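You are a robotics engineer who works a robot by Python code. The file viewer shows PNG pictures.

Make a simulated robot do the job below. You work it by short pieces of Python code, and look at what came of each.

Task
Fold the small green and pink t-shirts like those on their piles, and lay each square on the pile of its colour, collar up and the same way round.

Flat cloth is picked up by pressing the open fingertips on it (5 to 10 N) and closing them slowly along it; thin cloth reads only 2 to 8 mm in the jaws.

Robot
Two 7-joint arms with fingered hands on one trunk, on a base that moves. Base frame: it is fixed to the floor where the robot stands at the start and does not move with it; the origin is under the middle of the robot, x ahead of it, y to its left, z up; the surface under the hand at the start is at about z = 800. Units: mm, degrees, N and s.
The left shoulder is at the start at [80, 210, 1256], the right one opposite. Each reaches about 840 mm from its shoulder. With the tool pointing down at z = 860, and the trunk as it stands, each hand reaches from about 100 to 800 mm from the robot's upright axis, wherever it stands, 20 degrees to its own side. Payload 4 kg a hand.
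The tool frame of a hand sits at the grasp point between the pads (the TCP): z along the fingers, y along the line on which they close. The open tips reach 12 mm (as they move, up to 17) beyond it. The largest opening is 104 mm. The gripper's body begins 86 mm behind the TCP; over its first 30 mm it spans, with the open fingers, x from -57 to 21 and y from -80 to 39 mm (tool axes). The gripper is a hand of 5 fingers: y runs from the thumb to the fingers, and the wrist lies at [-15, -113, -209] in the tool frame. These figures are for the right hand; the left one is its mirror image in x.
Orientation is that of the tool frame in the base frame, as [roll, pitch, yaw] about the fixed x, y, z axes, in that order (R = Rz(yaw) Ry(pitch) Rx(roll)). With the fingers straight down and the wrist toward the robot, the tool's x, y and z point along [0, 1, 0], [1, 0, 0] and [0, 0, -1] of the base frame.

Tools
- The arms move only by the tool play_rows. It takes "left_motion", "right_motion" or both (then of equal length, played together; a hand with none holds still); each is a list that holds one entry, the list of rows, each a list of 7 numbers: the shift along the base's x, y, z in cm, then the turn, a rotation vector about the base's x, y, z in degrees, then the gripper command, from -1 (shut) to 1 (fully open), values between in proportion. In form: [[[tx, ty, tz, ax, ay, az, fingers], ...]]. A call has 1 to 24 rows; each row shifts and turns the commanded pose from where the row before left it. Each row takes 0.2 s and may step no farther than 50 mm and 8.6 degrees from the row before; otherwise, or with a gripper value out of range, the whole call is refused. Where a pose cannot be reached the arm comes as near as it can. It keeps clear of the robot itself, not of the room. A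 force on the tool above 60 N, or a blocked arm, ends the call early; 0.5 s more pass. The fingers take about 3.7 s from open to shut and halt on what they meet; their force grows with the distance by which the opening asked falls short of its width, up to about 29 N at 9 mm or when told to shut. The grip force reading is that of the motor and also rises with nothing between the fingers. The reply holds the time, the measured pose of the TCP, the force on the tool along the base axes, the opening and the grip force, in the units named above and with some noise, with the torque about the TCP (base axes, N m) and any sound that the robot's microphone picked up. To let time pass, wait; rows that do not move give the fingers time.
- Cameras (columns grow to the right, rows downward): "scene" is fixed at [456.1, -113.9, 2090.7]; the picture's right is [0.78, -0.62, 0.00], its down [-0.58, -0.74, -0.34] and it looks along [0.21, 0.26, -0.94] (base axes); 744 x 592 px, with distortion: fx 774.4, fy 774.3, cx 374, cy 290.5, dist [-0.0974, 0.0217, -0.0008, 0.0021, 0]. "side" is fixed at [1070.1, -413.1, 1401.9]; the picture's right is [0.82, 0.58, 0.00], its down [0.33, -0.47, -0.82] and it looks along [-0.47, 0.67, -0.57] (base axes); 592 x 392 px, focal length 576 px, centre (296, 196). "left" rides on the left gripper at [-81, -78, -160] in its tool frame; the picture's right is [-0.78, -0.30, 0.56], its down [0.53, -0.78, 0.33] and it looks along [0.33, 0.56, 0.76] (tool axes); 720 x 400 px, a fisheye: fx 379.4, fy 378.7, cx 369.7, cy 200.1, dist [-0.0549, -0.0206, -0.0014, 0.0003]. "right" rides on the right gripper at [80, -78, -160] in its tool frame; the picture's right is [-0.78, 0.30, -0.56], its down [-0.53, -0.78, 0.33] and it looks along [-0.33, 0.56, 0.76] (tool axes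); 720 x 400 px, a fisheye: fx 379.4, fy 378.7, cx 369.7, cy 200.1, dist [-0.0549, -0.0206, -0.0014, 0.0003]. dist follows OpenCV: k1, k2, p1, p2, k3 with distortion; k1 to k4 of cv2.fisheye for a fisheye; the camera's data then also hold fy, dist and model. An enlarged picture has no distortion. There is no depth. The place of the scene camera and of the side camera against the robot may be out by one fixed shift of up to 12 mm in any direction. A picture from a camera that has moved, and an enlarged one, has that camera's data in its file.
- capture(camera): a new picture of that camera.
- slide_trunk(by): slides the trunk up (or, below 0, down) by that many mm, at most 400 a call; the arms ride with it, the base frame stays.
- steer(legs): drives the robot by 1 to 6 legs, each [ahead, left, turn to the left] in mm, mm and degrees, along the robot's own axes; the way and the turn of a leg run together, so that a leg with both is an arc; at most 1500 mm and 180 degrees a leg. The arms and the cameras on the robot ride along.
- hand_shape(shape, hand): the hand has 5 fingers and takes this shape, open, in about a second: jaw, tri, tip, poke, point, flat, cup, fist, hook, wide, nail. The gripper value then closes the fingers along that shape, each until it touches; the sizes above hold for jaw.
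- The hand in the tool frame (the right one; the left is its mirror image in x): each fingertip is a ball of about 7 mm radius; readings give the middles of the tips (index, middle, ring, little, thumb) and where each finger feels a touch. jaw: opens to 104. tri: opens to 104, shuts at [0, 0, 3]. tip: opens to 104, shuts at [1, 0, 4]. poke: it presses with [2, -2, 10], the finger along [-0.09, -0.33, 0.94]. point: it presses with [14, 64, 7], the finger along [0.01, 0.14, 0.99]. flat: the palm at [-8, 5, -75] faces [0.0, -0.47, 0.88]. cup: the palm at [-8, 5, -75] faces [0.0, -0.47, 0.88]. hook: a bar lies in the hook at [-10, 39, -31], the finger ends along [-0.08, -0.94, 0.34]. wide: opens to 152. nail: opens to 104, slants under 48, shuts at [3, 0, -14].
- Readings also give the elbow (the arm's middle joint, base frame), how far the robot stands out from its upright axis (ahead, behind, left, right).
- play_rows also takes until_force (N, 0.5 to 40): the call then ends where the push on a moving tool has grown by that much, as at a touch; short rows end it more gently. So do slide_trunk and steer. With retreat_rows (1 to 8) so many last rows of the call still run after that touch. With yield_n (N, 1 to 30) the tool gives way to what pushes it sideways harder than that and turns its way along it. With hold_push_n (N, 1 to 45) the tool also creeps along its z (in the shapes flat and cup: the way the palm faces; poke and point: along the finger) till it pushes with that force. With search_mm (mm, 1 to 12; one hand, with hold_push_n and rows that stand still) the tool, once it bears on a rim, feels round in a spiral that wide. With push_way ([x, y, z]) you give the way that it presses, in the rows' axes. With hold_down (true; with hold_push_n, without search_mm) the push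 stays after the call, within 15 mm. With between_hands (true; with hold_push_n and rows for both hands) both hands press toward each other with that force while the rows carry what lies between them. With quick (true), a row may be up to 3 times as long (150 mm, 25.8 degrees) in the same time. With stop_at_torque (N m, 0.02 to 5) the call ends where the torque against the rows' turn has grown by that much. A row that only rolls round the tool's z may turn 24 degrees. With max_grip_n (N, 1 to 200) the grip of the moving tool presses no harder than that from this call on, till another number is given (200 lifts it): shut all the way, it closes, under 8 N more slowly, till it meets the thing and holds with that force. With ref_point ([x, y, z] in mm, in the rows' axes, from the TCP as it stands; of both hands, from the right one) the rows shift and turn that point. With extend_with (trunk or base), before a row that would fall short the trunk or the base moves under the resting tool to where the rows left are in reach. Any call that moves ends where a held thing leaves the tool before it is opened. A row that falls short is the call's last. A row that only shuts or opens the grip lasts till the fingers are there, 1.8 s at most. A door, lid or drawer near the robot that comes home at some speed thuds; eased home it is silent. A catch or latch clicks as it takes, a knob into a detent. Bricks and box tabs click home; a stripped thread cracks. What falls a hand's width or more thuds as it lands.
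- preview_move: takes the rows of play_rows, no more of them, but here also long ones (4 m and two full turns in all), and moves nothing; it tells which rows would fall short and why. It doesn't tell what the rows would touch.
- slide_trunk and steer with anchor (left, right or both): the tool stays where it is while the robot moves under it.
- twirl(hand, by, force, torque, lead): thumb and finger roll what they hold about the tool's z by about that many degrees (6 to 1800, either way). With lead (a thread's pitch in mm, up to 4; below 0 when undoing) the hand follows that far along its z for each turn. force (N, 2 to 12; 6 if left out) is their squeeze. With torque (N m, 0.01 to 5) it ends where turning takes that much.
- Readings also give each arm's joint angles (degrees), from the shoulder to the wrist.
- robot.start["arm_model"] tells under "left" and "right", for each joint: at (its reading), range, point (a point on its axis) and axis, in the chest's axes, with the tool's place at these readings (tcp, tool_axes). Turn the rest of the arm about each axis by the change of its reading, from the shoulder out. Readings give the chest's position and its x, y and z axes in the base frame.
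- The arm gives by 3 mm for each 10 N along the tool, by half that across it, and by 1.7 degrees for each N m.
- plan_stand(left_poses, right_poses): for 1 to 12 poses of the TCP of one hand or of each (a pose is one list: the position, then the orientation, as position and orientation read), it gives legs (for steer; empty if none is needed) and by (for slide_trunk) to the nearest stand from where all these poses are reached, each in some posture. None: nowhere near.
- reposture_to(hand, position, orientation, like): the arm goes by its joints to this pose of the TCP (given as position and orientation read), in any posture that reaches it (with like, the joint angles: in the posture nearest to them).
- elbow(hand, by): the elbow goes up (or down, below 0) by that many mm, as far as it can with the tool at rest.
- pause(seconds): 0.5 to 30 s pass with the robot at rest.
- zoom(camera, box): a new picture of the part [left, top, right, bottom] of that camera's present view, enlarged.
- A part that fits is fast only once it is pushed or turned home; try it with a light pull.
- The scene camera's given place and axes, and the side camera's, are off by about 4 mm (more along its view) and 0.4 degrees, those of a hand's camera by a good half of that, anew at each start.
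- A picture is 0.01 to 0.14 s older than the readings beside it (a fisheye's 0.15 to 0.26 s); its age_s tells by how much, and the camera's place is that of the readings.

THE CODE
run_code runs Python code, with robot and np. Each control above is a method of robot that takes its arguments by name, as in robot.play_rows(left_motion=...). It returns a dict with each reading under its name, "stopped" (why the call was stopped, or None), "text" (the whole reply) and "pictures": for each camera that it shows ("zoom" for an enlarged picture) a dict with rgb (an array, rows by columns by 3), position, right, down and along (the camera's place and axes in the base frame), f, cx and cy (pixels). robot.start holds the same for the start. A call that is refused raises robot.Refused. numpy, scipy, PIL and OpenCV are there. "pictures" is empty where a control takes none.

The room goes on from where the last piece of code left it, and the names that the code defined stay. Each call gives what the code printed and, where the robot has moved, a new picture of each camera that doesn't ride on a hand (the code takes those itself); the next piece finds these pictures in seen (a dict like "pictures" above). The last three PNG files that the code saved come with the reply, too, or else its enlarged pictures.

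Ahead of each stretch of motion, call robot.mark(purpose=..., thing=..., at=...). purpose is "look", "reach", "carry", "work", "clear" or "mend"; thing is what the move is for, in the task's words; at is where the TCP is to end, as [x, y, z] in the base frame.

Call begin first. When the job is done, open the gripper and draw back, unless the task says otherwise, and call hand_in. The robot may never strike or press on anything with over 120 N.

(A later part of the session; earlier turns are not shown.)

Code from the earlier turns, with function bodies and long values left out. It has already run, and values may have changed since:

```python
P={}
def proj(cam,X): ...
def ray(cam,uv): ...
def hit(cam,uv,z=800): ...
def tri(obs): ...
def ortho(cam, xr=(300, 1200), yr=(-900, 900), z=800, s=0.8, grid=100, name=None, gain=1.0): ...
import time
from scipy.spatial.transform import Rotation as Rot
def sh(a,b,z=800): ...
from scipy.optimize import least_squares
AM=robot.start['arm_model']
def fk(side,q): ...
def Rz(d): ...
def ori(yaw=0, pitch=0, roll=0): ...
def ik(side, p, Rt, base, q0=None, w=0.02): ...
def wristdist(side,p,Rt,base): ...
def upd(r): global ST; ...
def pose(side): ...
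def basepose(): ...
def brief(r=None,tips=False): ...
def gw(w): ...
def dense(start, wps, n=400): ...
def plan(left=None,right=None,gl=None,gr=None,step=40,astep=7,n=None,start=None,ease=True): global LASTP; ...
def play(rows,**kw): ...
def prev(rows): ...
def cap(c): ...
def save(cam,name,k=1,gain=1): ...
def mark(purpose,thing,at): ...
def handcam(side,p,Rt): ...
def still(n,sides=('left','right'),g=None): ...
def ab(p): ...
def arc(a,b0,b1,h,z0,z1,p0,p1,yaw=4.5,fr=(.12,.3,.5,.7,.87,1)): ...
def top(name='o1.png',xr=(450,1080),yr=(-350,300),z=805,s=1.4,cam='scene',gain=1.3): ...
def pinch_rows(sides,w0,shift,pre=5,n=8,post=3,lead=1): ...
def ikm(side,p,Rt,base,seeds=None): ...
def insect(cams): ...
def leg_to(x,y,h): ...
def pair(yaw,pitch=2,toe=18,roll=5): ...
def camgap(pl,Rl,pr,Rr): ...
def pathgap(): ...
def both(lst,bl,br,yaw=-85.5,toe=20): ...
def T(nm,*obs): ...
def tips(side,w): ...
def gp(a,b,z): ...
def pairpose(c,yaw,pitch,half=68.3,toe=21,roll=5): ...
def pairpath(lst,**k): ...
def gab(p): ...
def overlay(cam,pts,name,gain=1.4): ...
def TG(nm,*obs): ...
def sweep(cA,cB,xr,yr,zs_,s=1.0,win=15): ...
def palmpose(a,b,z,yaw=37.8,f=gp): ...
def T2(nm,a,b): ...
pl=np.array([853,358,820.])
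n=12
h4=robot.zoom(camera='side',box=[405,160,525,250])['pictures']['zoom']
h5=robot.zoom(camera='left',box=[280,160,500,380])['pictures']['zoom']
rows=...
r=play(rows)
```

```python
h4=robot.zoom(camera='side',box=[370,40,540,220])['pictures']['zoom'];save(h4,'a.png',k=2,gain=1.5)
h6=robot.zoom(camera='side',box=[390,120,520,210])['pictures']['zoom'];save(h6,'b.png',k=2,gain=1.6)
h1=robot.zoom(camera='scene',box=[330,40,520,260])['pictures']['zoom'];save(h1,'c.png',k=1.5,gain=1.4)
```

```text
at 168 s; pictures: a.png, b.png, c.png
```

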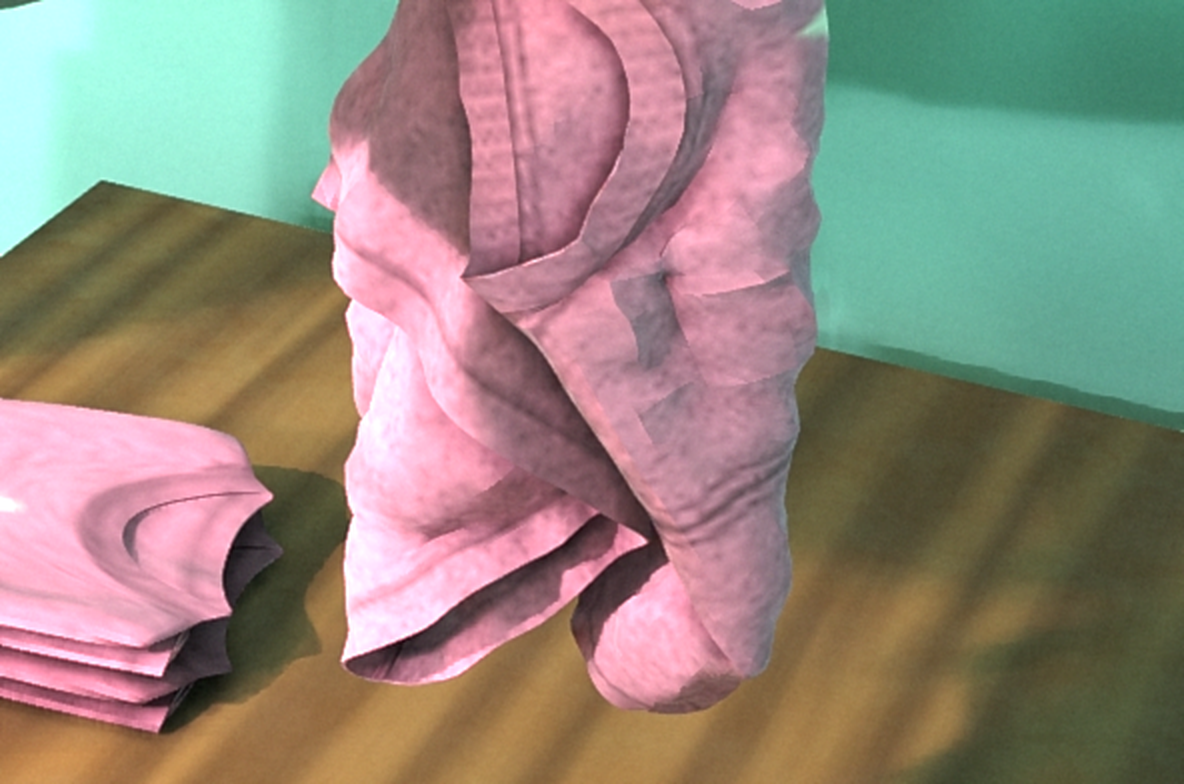

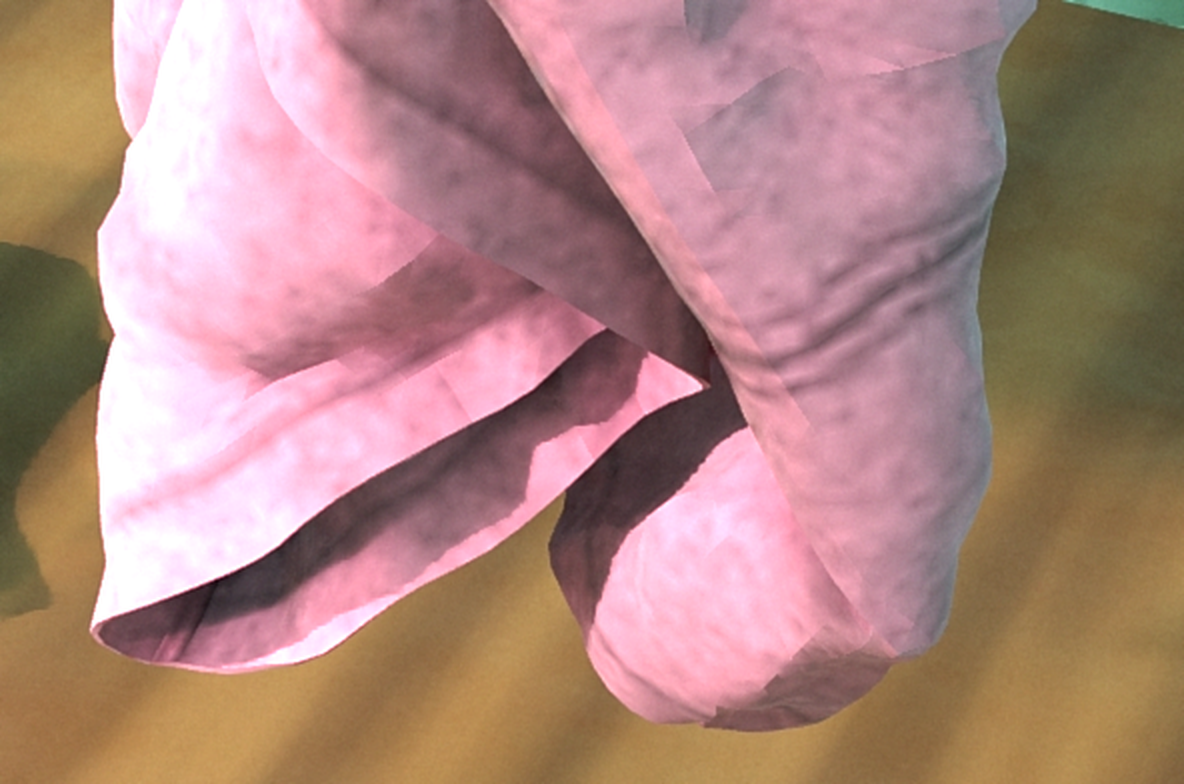

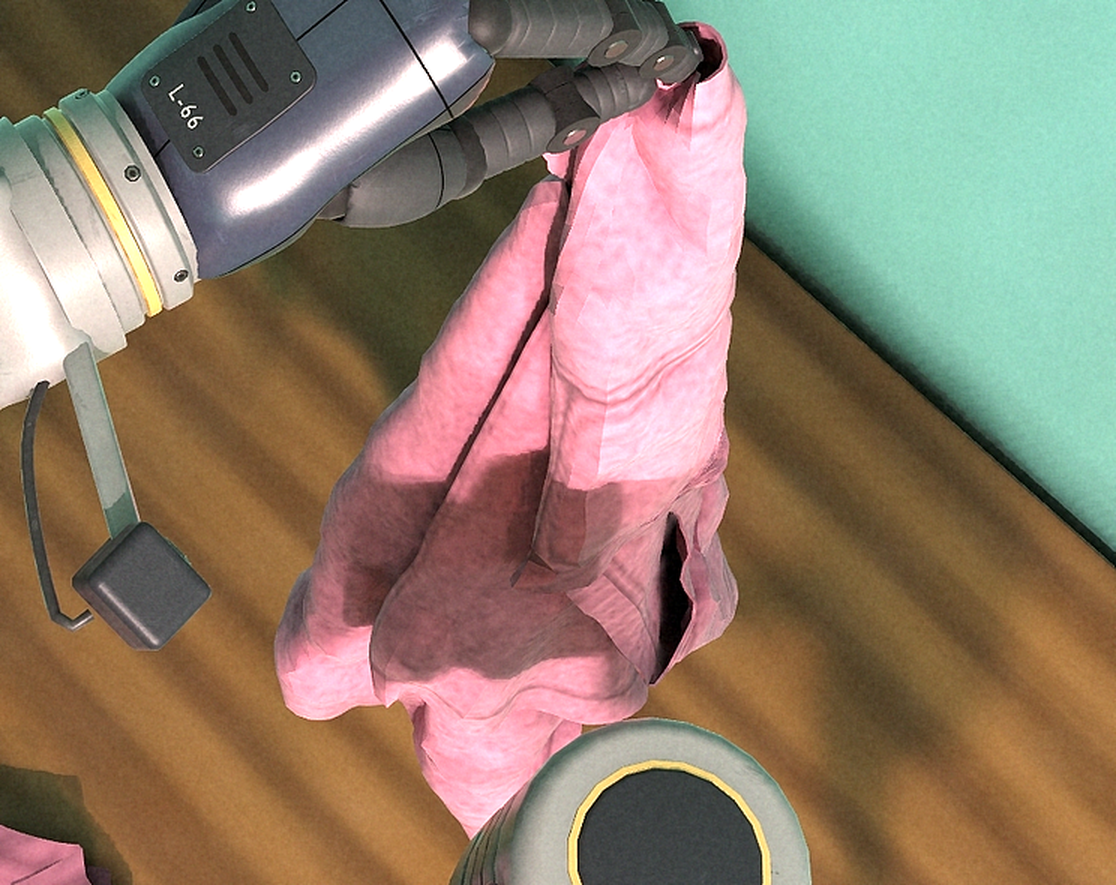

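```python
h3=robot.zoom(camera='right',box=[220,0,380,40])['pictures']['zoom'];save(h3,'a.png',k=1.4,gain=1.6)
cap('scene')
X,e=tri([(h4,(465/2,276/2)),(h1,(655/1.5,684/1.5))]);print('collar low',X,e)
```

```text
collar low [ 835.2  192.  1098.8] [np.float64(0.386302692916809), np.float64(0.38630269291685637)]
at 168 s; pictures: a.png
```

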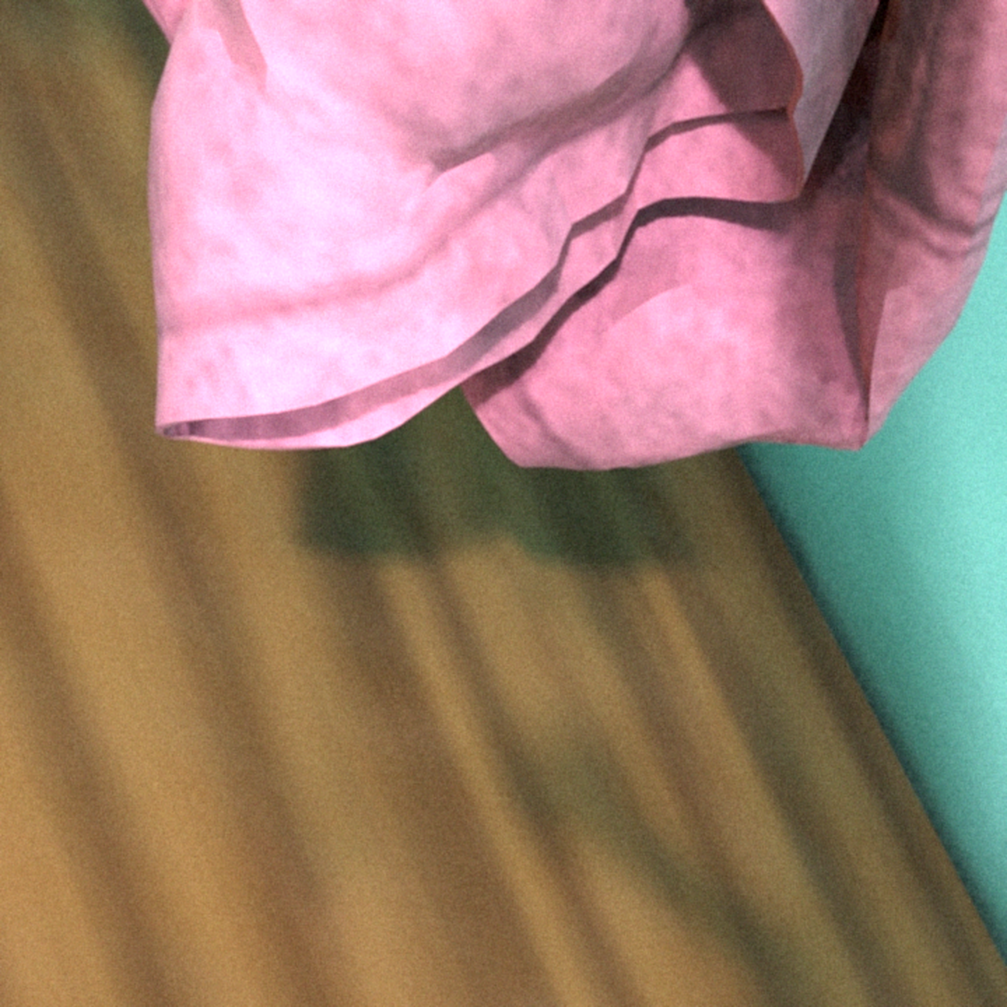

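```python
def T3(nm,a,b):
    X,e=tri([(h3,(a[0]/1.4,a[1]/1.4)),(h6,(b[0]/2,b[1]/2))]);print(nm,X.round(),np.round(max(e),1));return X
T3('hem corner',(157,432),(92,630));T3('hem fold',(797,197),(708,386));T3('sleeve bend',(862,447),(895,657));T3('seam on shoulder',(875,195),(730,375))
T3('cuff tip',(522,466),(600,680));T3('cuff tip b',(522,466),(552,545));T3('cuff tip c',(522,466),(640,718));T3('cuff edge',(463,388),(552,545))
```

```text
hem corner [795. 231. 924.] 6.4
hem fold [ 886.  240. 1002.] 4.2
sleeve bend [922. 234. 970.] 4.6
seam on shoulder [ 892.  230. 1012.] 3.6
cuff tip [873. 256. 929.] 7.5
cuff tip b [863. 247. 946.] 17.0
cuff tip c [878. 264. 923.] 5.2
cuff edge [858. 266. 940.] 12.0
at 168 s; pictures: none, as the robot has not moved
```

```python
def eul(Rt): return [float(x) for x in Rot.from_matrix(Rt).as_euler('xyz',degrees=True)]
Rg=ori(-20,0,75);pg=np.array([790,20,960.])
q,e,el=ik('right',pg,Rg,basepose(),AM['right']['at']);print(q,e,el)
for p in[(832,140,940)]: print(ik('right',p,Rg,basepose(),q))
print(ikm('left',(800,170,1385),ori(-70,60),basepose()))
mark('reach','pink t-shirt',(832,140,940))
r=upd(robot.reposture_to(hand='right',position=[float(x) for x in pg],orientation=eul(Rg),like=[float(x) for x in q]));brief(r,True)
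rows=plan(left=[((800,175,1385),ori(-70,60))],n=14)
prev(rows)
```

```text
[ -29.3   40.1  117.9   99.7   37.1 -113.   -25.2] 0.014915668791709056 [ 593.9  163.3 1034. ]
(array([-51. ,  53.3, 129.9,  99.6,  32.3, -94.5, -35. ]), np.float64(0.006347614971206604), array([ 564.9,  250.6, 1088.6]))
(array([ -5.3,  63.1, -11. ,  98.9,  69.3, -66.7, -13.4]), np.float64(0.02296850325779688), array([ 662.7,  456.3, 1104.7]))
left [840.1, 250.9, 1385.1] [119.8, 0.2, 80.2] F [0.1, -0.5, -0.3] w 1.9 g 17.2 el [687.0, 493.0, 1170.0]
    [[-8.2, 11.0, 4.7], [11.6, 5.0, 2.4], [26.9, 2.9, 0.7], [42.8, 4.9, -11.9], [-3.9, -1.5, 1.1]] [0.5, 75.8, -43.2, 115.7, -3.8, -90.1, 41.7]
right [789.8, 20.1, 960.4] [180.0, -75.1, 70.1] F [1.0, -2.3, -1.5] w 101.6 g 0.0 el [586.0, 163.0, 1032.0]
    [[6.1, 59.1, 2.9], [-10.7, 58.8, 4.4], [-26.3, 59.8, 1.4], [-42.2, 53.6, -17.6], [0.0, -60.3, 1.5]] [-29.9, 39.6, 117.1, 99.4, 38.2, -112.3, -24.4]
t 170.2 base (339.4, 241.3, 4.5, 1257.6)
14 rows: every row is in reach
left fingertips at the last pose, as now bent (base frame): [[796.0, 163.0, 1392.0], [812.0, 175.0, 1389.0], [826.0, 183.0, 1388.0], [838.0, 197.0, 1396.0], [796.0, 174.0, 1383.0]]
at 170 s; pictures: scene, side
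```

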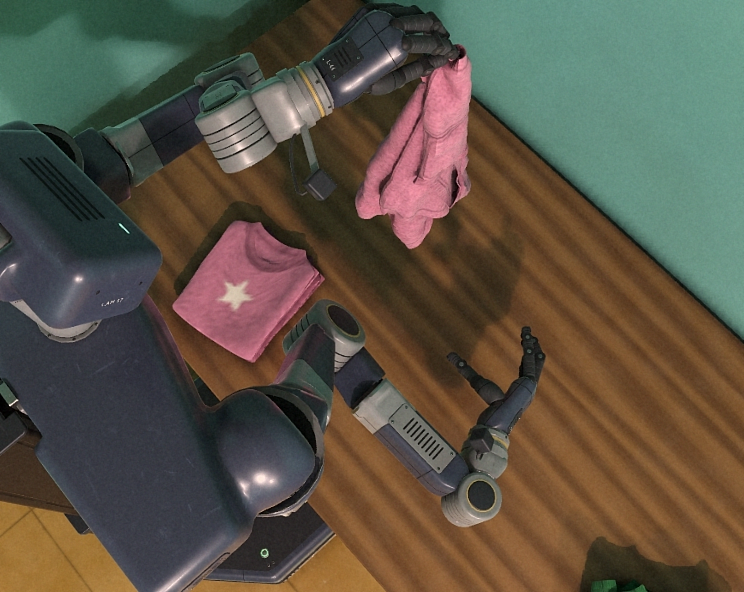

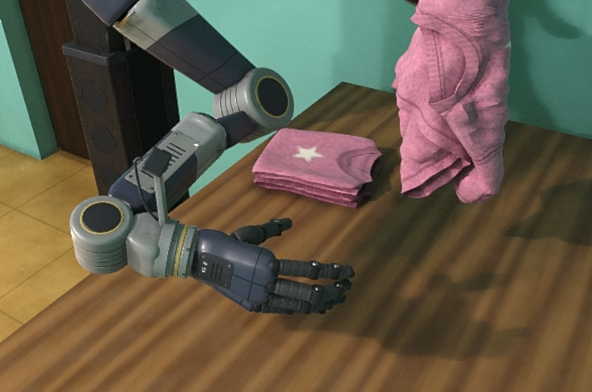

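```python
mark('work','pink t-shirt',(800,175,1385))
r=play(rows);brief(r)
time.sleep(2.5)
cap('right');cap('side');save(P['right'],'a.png',k=1.5,gain=1.5)
h6=robot.zoom(camera='side',box=[290,110,480,260])['pictures']['zoom'];save(h6,'b.png',k=2,gain=1.5)
```

```text
left [799.7, 175.1, 1385.0] [119.8, 0.0, 19.9] F [-1.4, -0.2, 1.9] w 1.9 g 18.1 el [662.0, 537.0, 1131.0]
right [789.9, 20.2, 960.2] [179.6, -75.1, 70.6] F [0.4, -2.4, -1.2] w 101.6 g 0.1 el [586.0, 163.0, 1032.0]
t 173.4 base (339.4, 241.3, 4.5, 1257.4)
at 176 s; pictures: scene, side, a.png, b.png
```

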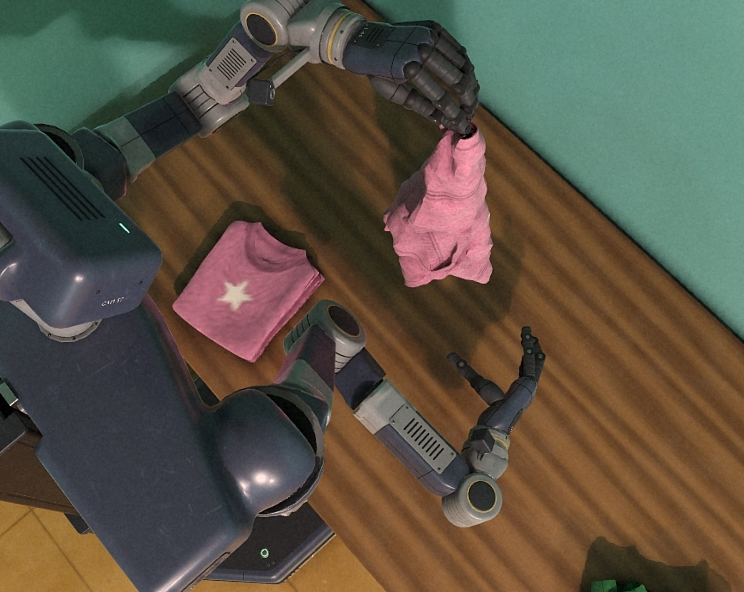

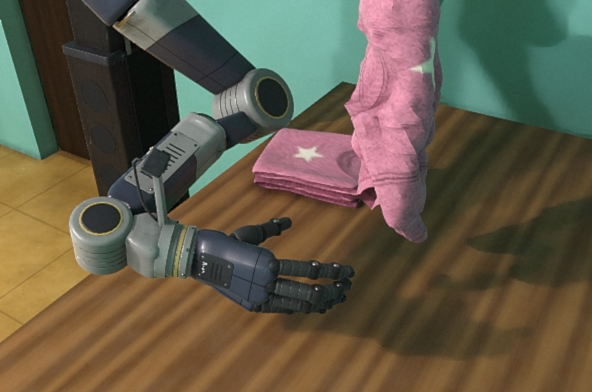

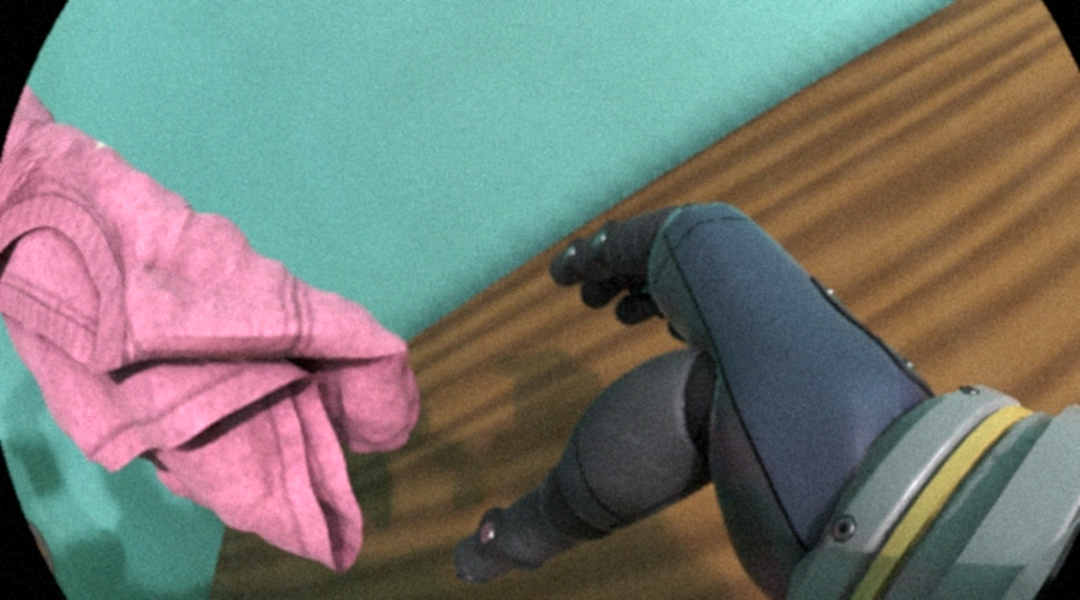

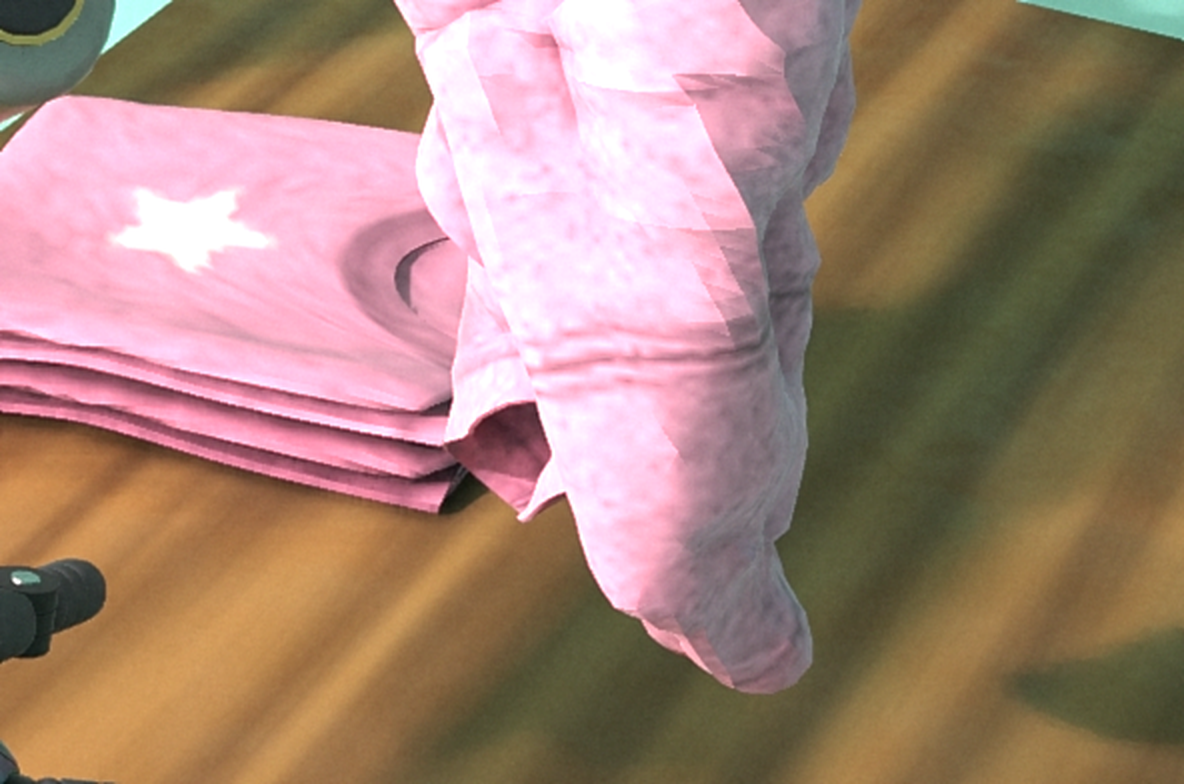

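```python
h3=robot.zoom(camera='right',box=[180,190,310,390])['pictures']['zoom'];save(h3,'a.png',k=1.4,gain=1.6)
h6=robot.zoom(camera='side',box=[340,160,460,250])['pictures']['zoom'];save(h6,'b.png',k=1.6,gain=1.3)
h1=robot.zoom(camera='scene',box=[380,190,510,300])['pictures']['zoom'];save(h1,'c.png',k=1.2,gain=1.3)
```

```text
at 176 s; pictures: a.png, b.png, c.png
```

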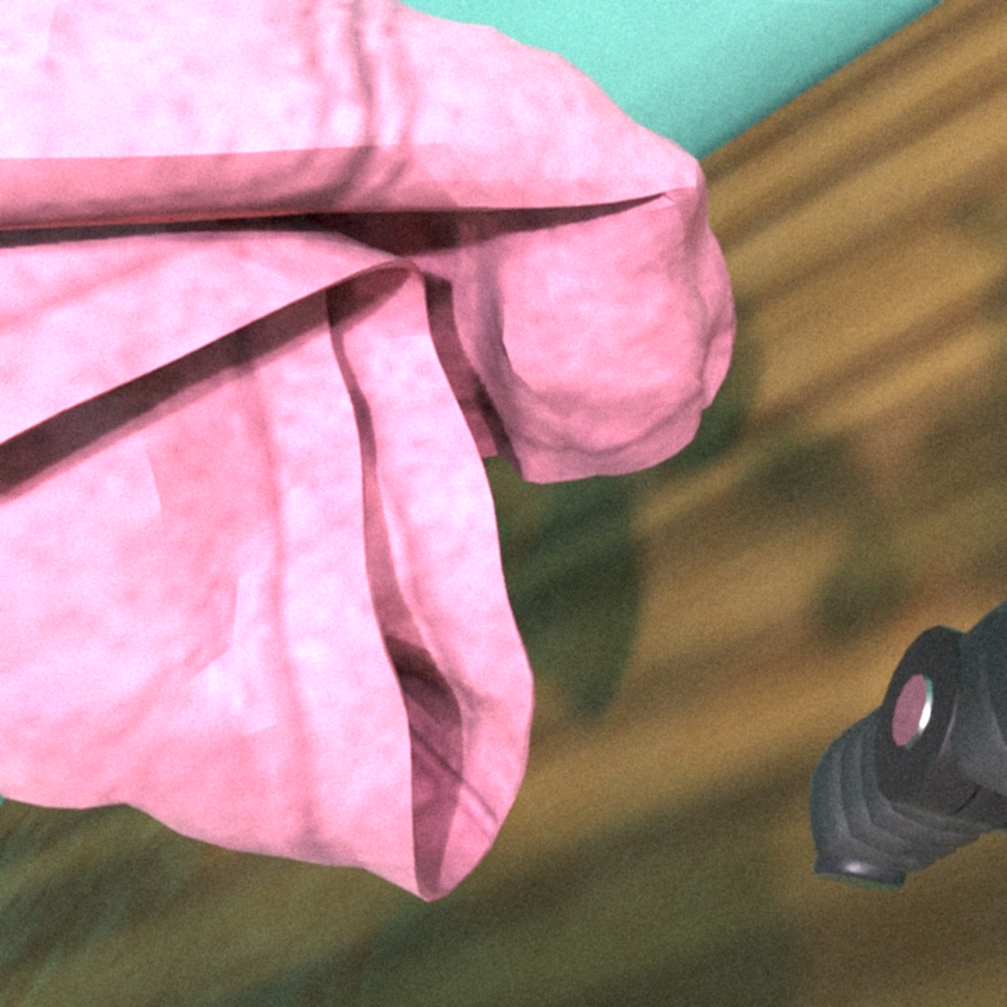

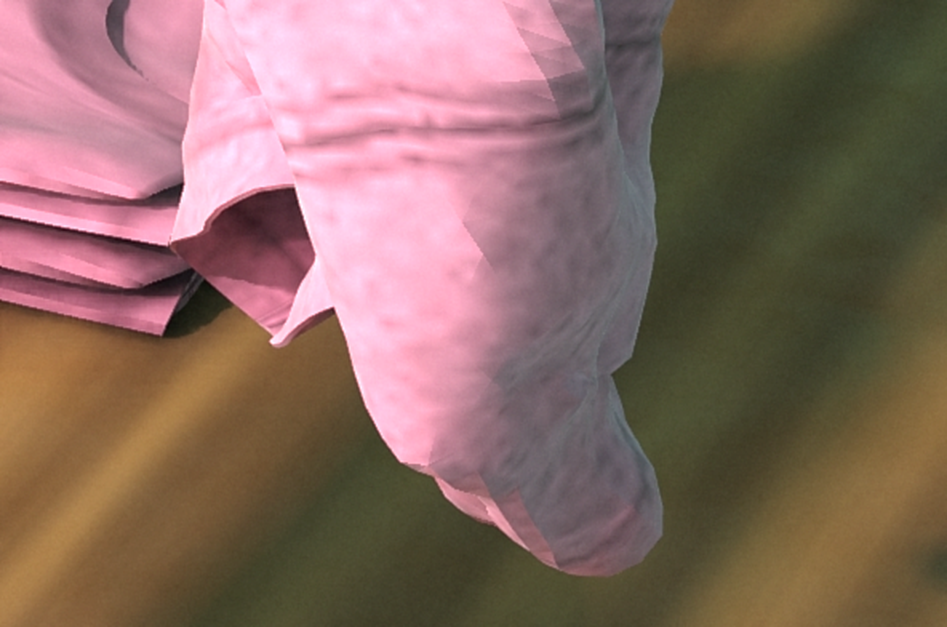

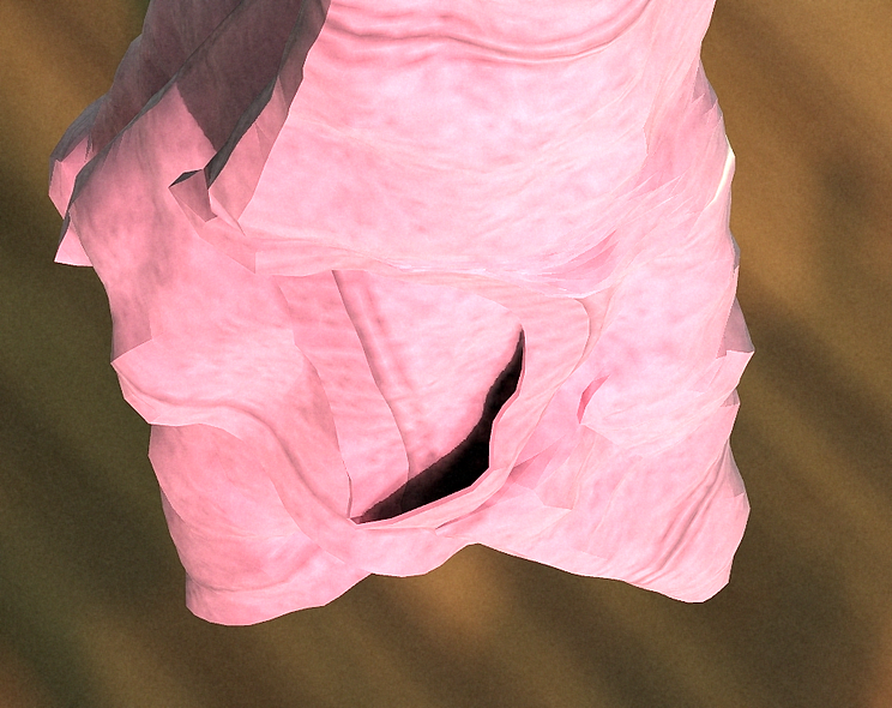

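```python
def T3(nm,a,b):
    X,e=tri([(h3,(a[0]/1.4,a[1]/1.4)),(h6,(b[0]/1.6,b[1]/1.6))]);print(nm,X.round(),np.round(max(e),1));return X
T3('hem corner',(430,900),(172,243));T3('hem2',(532,690),(275,345));T3('bend',(697,185),(403,462));T3('seam',(335,205),(290,155))
for b in[(435,478),(495,525),(550,562),(610,575),(660,530),(655,480),(610,375),(632,355)]:
    print(b);T3('   low1',(733,330),b);T3('   low2',(690,440),b);T3('   cuff',(525,480),b)
```

```text
hem corner [758. 179. 936.] 5.0
hem2 [789. 164. 935.] 2.6
bend [847. 100. 973.] 2.6
seam [ 815.  112. 1020.] 0.8
(435, 478)
   low1 [843. 123. 948.] 6.9
   low2 [834. 144. 933.] 4.5
   cuff [828. 160. 939.] 10.2
(495, 525)
   low1 [852. 132. 938.] 4.4
   low2 [844. 154. 923.] 1.7
   cuff [837. 171. 929.] 13.8
(550, 562)
   low1 [861. 140. 930.] 2.5
   low2 [852. 164. 914.] 0.3
   cuff [845. 181. 921.] 16.6
(610, 575)
   low1 [869. 150. 924.] 2.9
   low2 [860. 175. 907.] 0.0
   cuff [853. 193. 913.] 17.1
(660, 530)
   low1 [873. 159. 925.] 8.3
   low2 [864. 185. 906.] 5.5
   cuff [858. 205. 912.] 12.0
(655, 480)
   low1 [870. 158. 930.] 12.6
   low2 [861. 184. 912.] 10.0
   cuff [855. 206. 917.] 7.2
(610, 375)
   low1 [860. 151. 945.] 20.6
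   low2 [851. 176. 929.] 18.5
   cuff [845. 199. 932.] 2.3
(632, 355)
   low1 [861. 154. 946.] 23.0
   low2 [853. 179. 929.] 20.9
   cuff [847. 203. 931.] 4.6
at 176 s; pictures: none, as the robot has not moved
```

```python
Rg=ori(-15,0,78);pg=np.array([856,158,936.])
rows=plan(right=[((832,70,945),ori(-18,0,77)),(pg,Rg)],gr=gw(66),n=9)
prev(rows)
mark('reach','pink t-shirt',pg)
r=play(rows);brief(r)
time.sleep(1)
h3=robot.zoom(camera='right',box=[220,140,460,380])['pictures']['zoom'];save(h3,'a.png',gain=1.6)
h6=robot.zoom(camera='side',box=[340,160,480,270])['pictures']['zoom'];save(h6,'b.png',k=1.3,gain=1.3)
```

```text
9 rows: every row is in reach
right fingertips at the last pose, as now bent (base frame): [[914.0, 146.0, 941.0], [913.0, 144.0, 924.0], [913.0, 138.0, 909.0], [901.0, 118.0, 898.0], [799.0, 176.0, 936.0]]
left [799.9, 175.9, 1384.9] [119.8, 0.0, 19.9] F [-0.8, -0.7, 2.5] w 0.6 g 18.2 el [662.0, 537.0, 1131.0]
right [856.2, 158.2, 935.8] [-178.6, -77.7, 73.3] F [0.2, -4.0, 1.7] w 65.4 g 0.0 el [536.0, 232.0, 1054.0]
t 178.6 base (339.4, 241.3, 4.5, 1258.2)
at 179 s; pictures: scene, side, a.png, b.png
```

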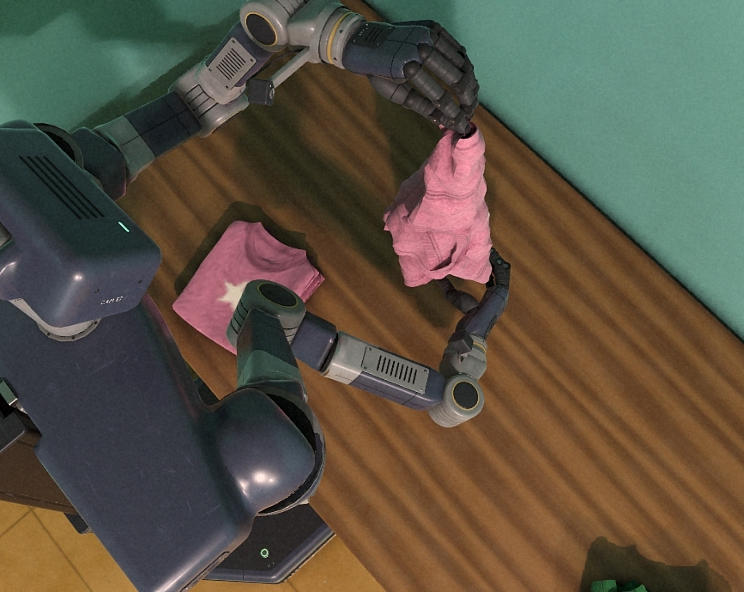

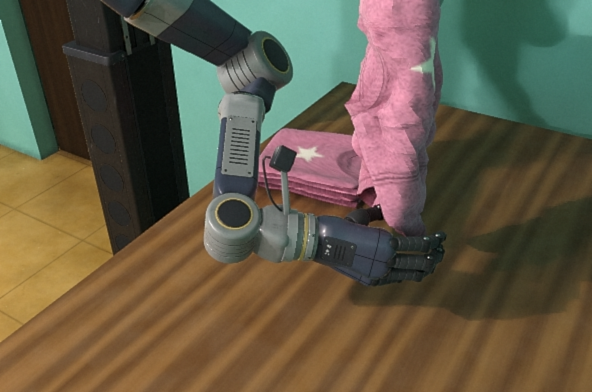

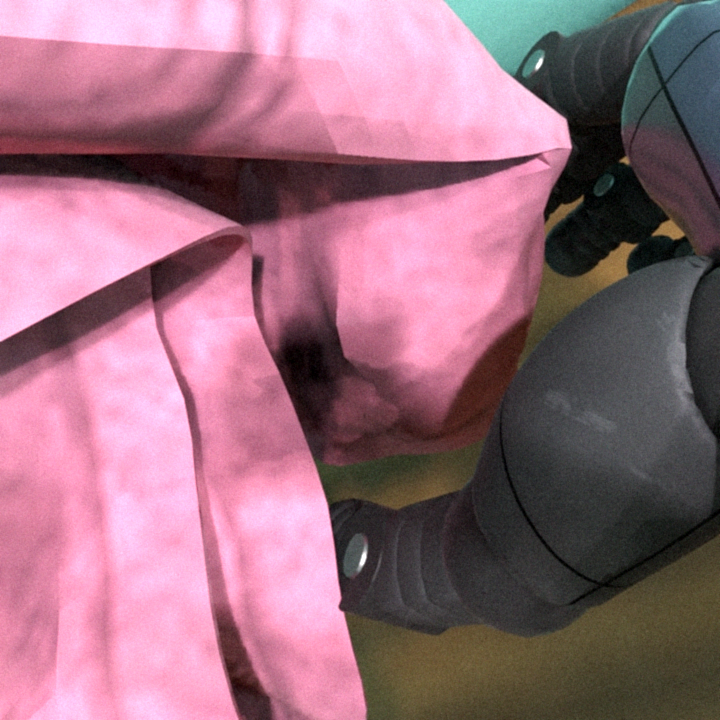

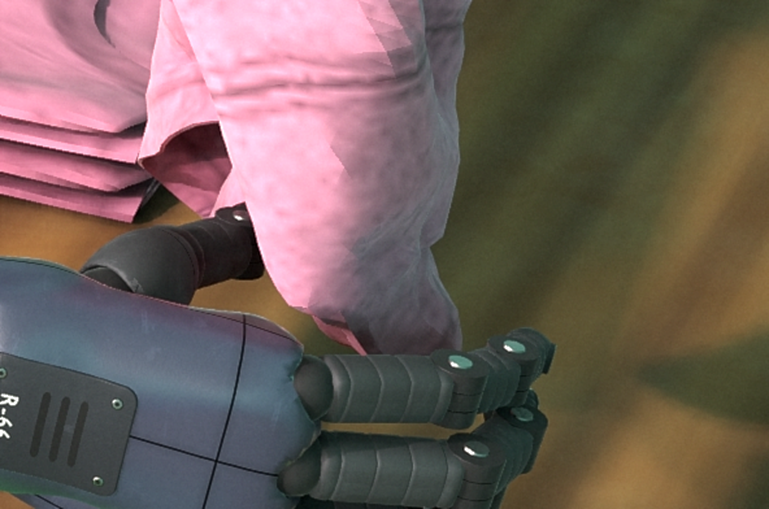

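```python
n=12
rows={'right_motion':[[[0,0,.15 if i<4 else 0,0,0,0,gw(66*(1-(i+1)/n))] for i in range(n)]+[[0,0,0,0,0,0,-1]]*3]}
r=play(rows,max_grip_n=18);brief(r,True)
h3=robot.zoom(camera='right',box=[220,140,460,380])['pictures']['zoom'];save(h3,'a.png',gain=1.6)
h6=robot.zoom(camera='side',box=[340,160,480,270])['pictures']['zoom'];save(h6,'b.png',k=1.3,gain=1.3)
h5=robot.zoom(camera='left',box=[320,190,480,350])['pictures']['zoom'];save(h5,'c.png',gain=1.2)
```

```text
left [799.8, 175.8, 1384.9] [119.8, 0.0, 19.9] F [-0.8, -0.7, 2.5] w 0.6 g 17.4 el [662.0, 537.0, 1131.0]
    [[-8.2, 11.0, 4.7], [11.6, 5.0, 2.4], [27.0, 1.9, -0.4], [42.4, 3.7, -11.9], [-3.5, -1.6, 0.2]] [11.0, 68.2, -29.9, 99.5, 80.4, -52.6, -9.1]
right [856.4, 158.0, 942.1] [-178.6, -77.7, 73.2] F [-1.2, -3.2, -0.7] w 7.7 g 17.7 el [537.0, 233.0, 1055.0]
    [[4.6, 10.2, 3.8], [-10.7, 12.6, 2.7], [-26.9, 6.5, 0.6], [-43.0, 9.6, -12.0], [1.0, -1.8, 0.3]] [-53.2, 45.6, 119.1, 92.2, 38.6, -89.2, -26.2]
t 183.0 base (339.4, 241.3, 4.5, 1258.2)
at 183 s; pictures: scene, side, a.png, b.png, c.png
```

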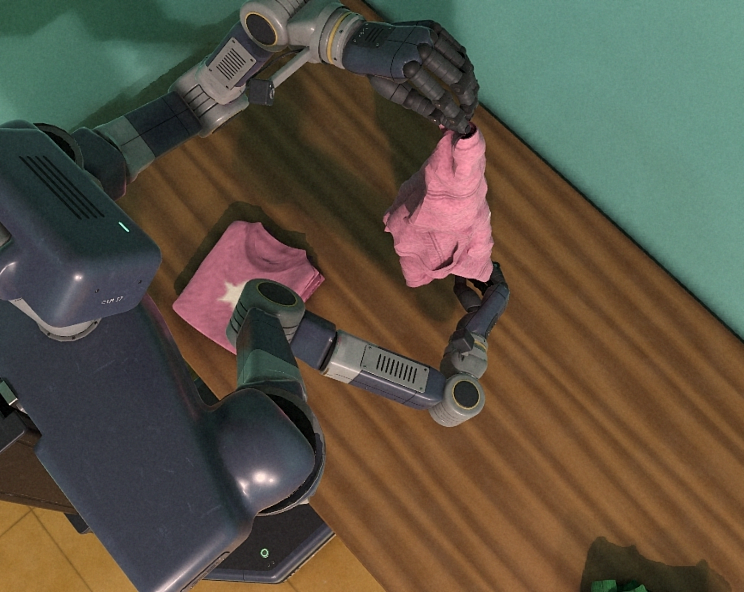

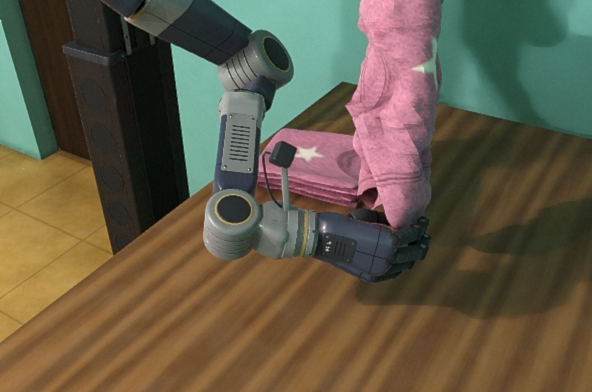

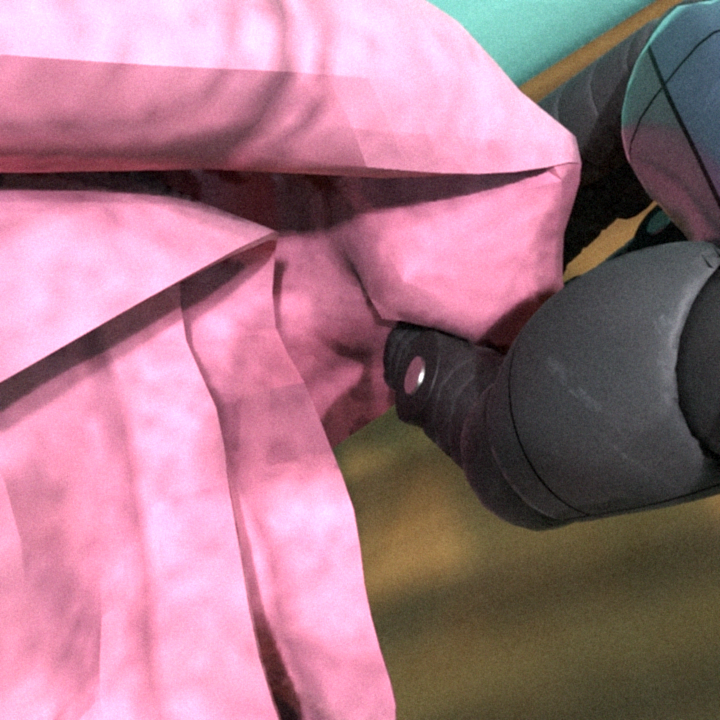

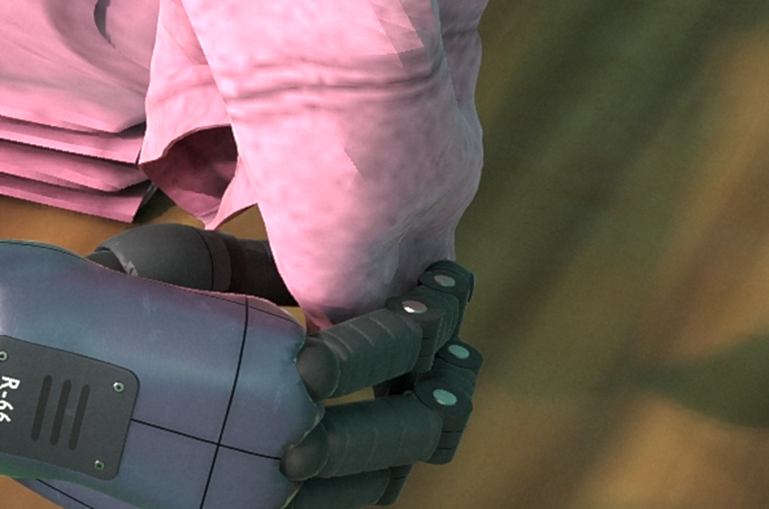

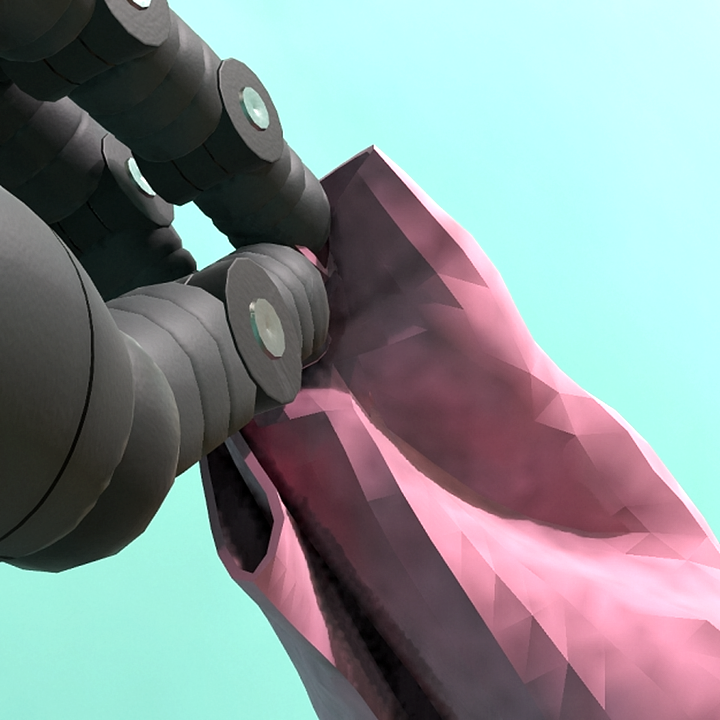

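```python
def family(side,p,Rt,base,q3s=(-20,0,20,40,60,80,100,120)):
    sg=1 if side=='right' else -1
    for v in q3s:
        q0=np.array(AM[side]['at']);q0[2]=sg*v
        B=Rz(base[2]); c=np.array([base[0],base[1],base[3]])+B@np.array([4,0,0]);pl=B.T@(np.asarray(p)-c); Rl=B.T@Rt
        rg=np.array(AM[side]['range'])
        def f(q):
            a,b,_=fk(side,q);return np.r_[a-pl,4*np.degrees(Rot.from_matrix(b@Rl.T).as_rotvec()),2*(q[2]-sg*v)]
        s=least_squares(f,q0,bounds=(rg[:,0]+2,rg[:,1]-2),max_nfev=60)
        print('  ',v,round(np.linalg.norm(s.fun)),s.x.round(),(B@fk(side,s.x)[2][3]+c).round())
b=basepose()
print('right');family('right',(860,-10,1200),ori(5,40,10),b)
print('left');family('left',(830,425,1200),ori(10,35,-35),b)
```

```text
right
   -20 0 [ 51.  35. -20. 125.  45. -79.   1.] [ 540.  -82. 1002.]
   0 0 [ 33.  33.  -0. 125.  41. -86.  -7.] [567. -34. 997.]
   20 0 [ 16.  35.  20. 125.  36. -92. -15.] [ 593.   13. 1002.]
   40 0 [ -1.  41.  40. 125.  28. -99. -25.] [ 621.   69. 1023.]
   60 0 [ -17.   55.   60.  125.   15. -106.  -42.] [ 655.  142. 1080.]
   80 0 [ -28.   83.   80.  125.  -10. -107.  -73.] [ 678.  213. 1222.]
   100 0 [ -28.  120.  100.  125.  -36.  -92. -108.] [ 643.  191. 1413.]
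   120 28 [ -22.  122.  110.  124.  -33.  -94. -116.] [ 653.  164. 1424.]
left
   -20 0 [ -5.  30.  20. 127.  31. -86.   8.] [538. 447. 990.]
   0 0 [ 12.  29.  -0. 127.  35. -81.  15.] [525. 493. 986.]
   20 0 [ 30.  30. -20. 127.  37. -76.  22.] [511. 538. 990.]
   40 0 [ 48.  36. -40. 127.  40. -69.  31.] [ 494.  592. 1006.]
   60 0 [ 63.  48. -60. 127.  42. -58.  45.] [ 470.  664. 1052.]
   80 0 [ 75.  75. -80. 127.  37. -39.  74.] [ 440.  744. 1180.]
   100 0 [  75.  114. -100.  127.   -6.  -27.  146.] [ 436.  727. 1385.]
   120 22 [  69.  122. -111.  128.  -25.  -35.  170.] [ 457.  701. 1424.]
at 183 s; pictures: none, as the robot has not moved
```

```python
rows=plan(left=[((815,290,1350),ori(-30,52,-15)),((840,420,1260),ori(10,38,-35))],right=[((862,55,1075),ori(-5,12,45)),((860,-5,1260),ori(5,45,10))],step=28,astep=5.5)
a,b_=LASTP['left'][0],LASTP['right'][0];print(np.linalg.norm(a-b_,axis=1).round())
prev(rows)
mark('work','pink t-shirt',(860,-5,1260))
r=play(rows);brief(r,True)
time.sleep(2)
cap('left');cap('right');cap('side');save(P['left'],'a.png',gain=1.2);save(P['right'],'b.png',gain=1.5);save(P['side'],'c.png',k=2,gain=1.2)
```

```text
[447. 438. 423. 407. 393. 382. 374. 367. 363. 361. 362. 366. 373. 381.
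 393. 406. 418. 425.]
17 rows: every row is in reach
left fingertips at the last pose, as now bent (base frame): [[850.0, 411.0, 1267.0], [848.0, 428.0, 1257.0], [848.0, 443.0, 1249.0], [845.0, 462.0, 1251.0], [840.0, 416.0, 1260.0]]
right fingertips at the last pose, as now bent (base frame): [[868.0, 2.0, 1265.0], [872.0, -14.0, 1264.0], [870.0, -31.0, 1260.0], [866.0, -49.0, 1269.0], [857.0, -4.0, 1258.0]]
left [840.8, 419.3, 1260.2] [136.4, 26.8, 76.6] F [-1.6, -0.7, 1.3] w 0.6 g 17.9 el [550.0, 605.0, 1043.0]
    [[-8.2, 11.0, 4.7], [11.6, 5.0, 2.4], [27.0, 1.9, -0.4], [42.4, 3.7, -11.9], [-3.5, -1.6, 0.2]] [38.2, 47.6, -30.2, 124.9, 40.3, -75.5, 36.5]
right [860.0, -4.6, 1259.9] [134.6, -7.1, 102.5] F [2.4, -0.9, -2.9] w 5.3 g 18.3 el [675.0, 123.0, 1103.0]
    [[6.6, 10.1, 3.5], [-11.0, 8.7, 3.2], [-26.9, 5.8, 0.4], [-43.5, 7.0, -11.8], [1.0, -1.8, 0.3]] [-11.8, 61.3, 50.3, 124.2, 15.2, -107.8, -35.6]
t 188.1 base (339.4, 241.3, 4.5, 1258.3)
at 189 s; pictures: scene, side, a.png, b.png, c.png
```

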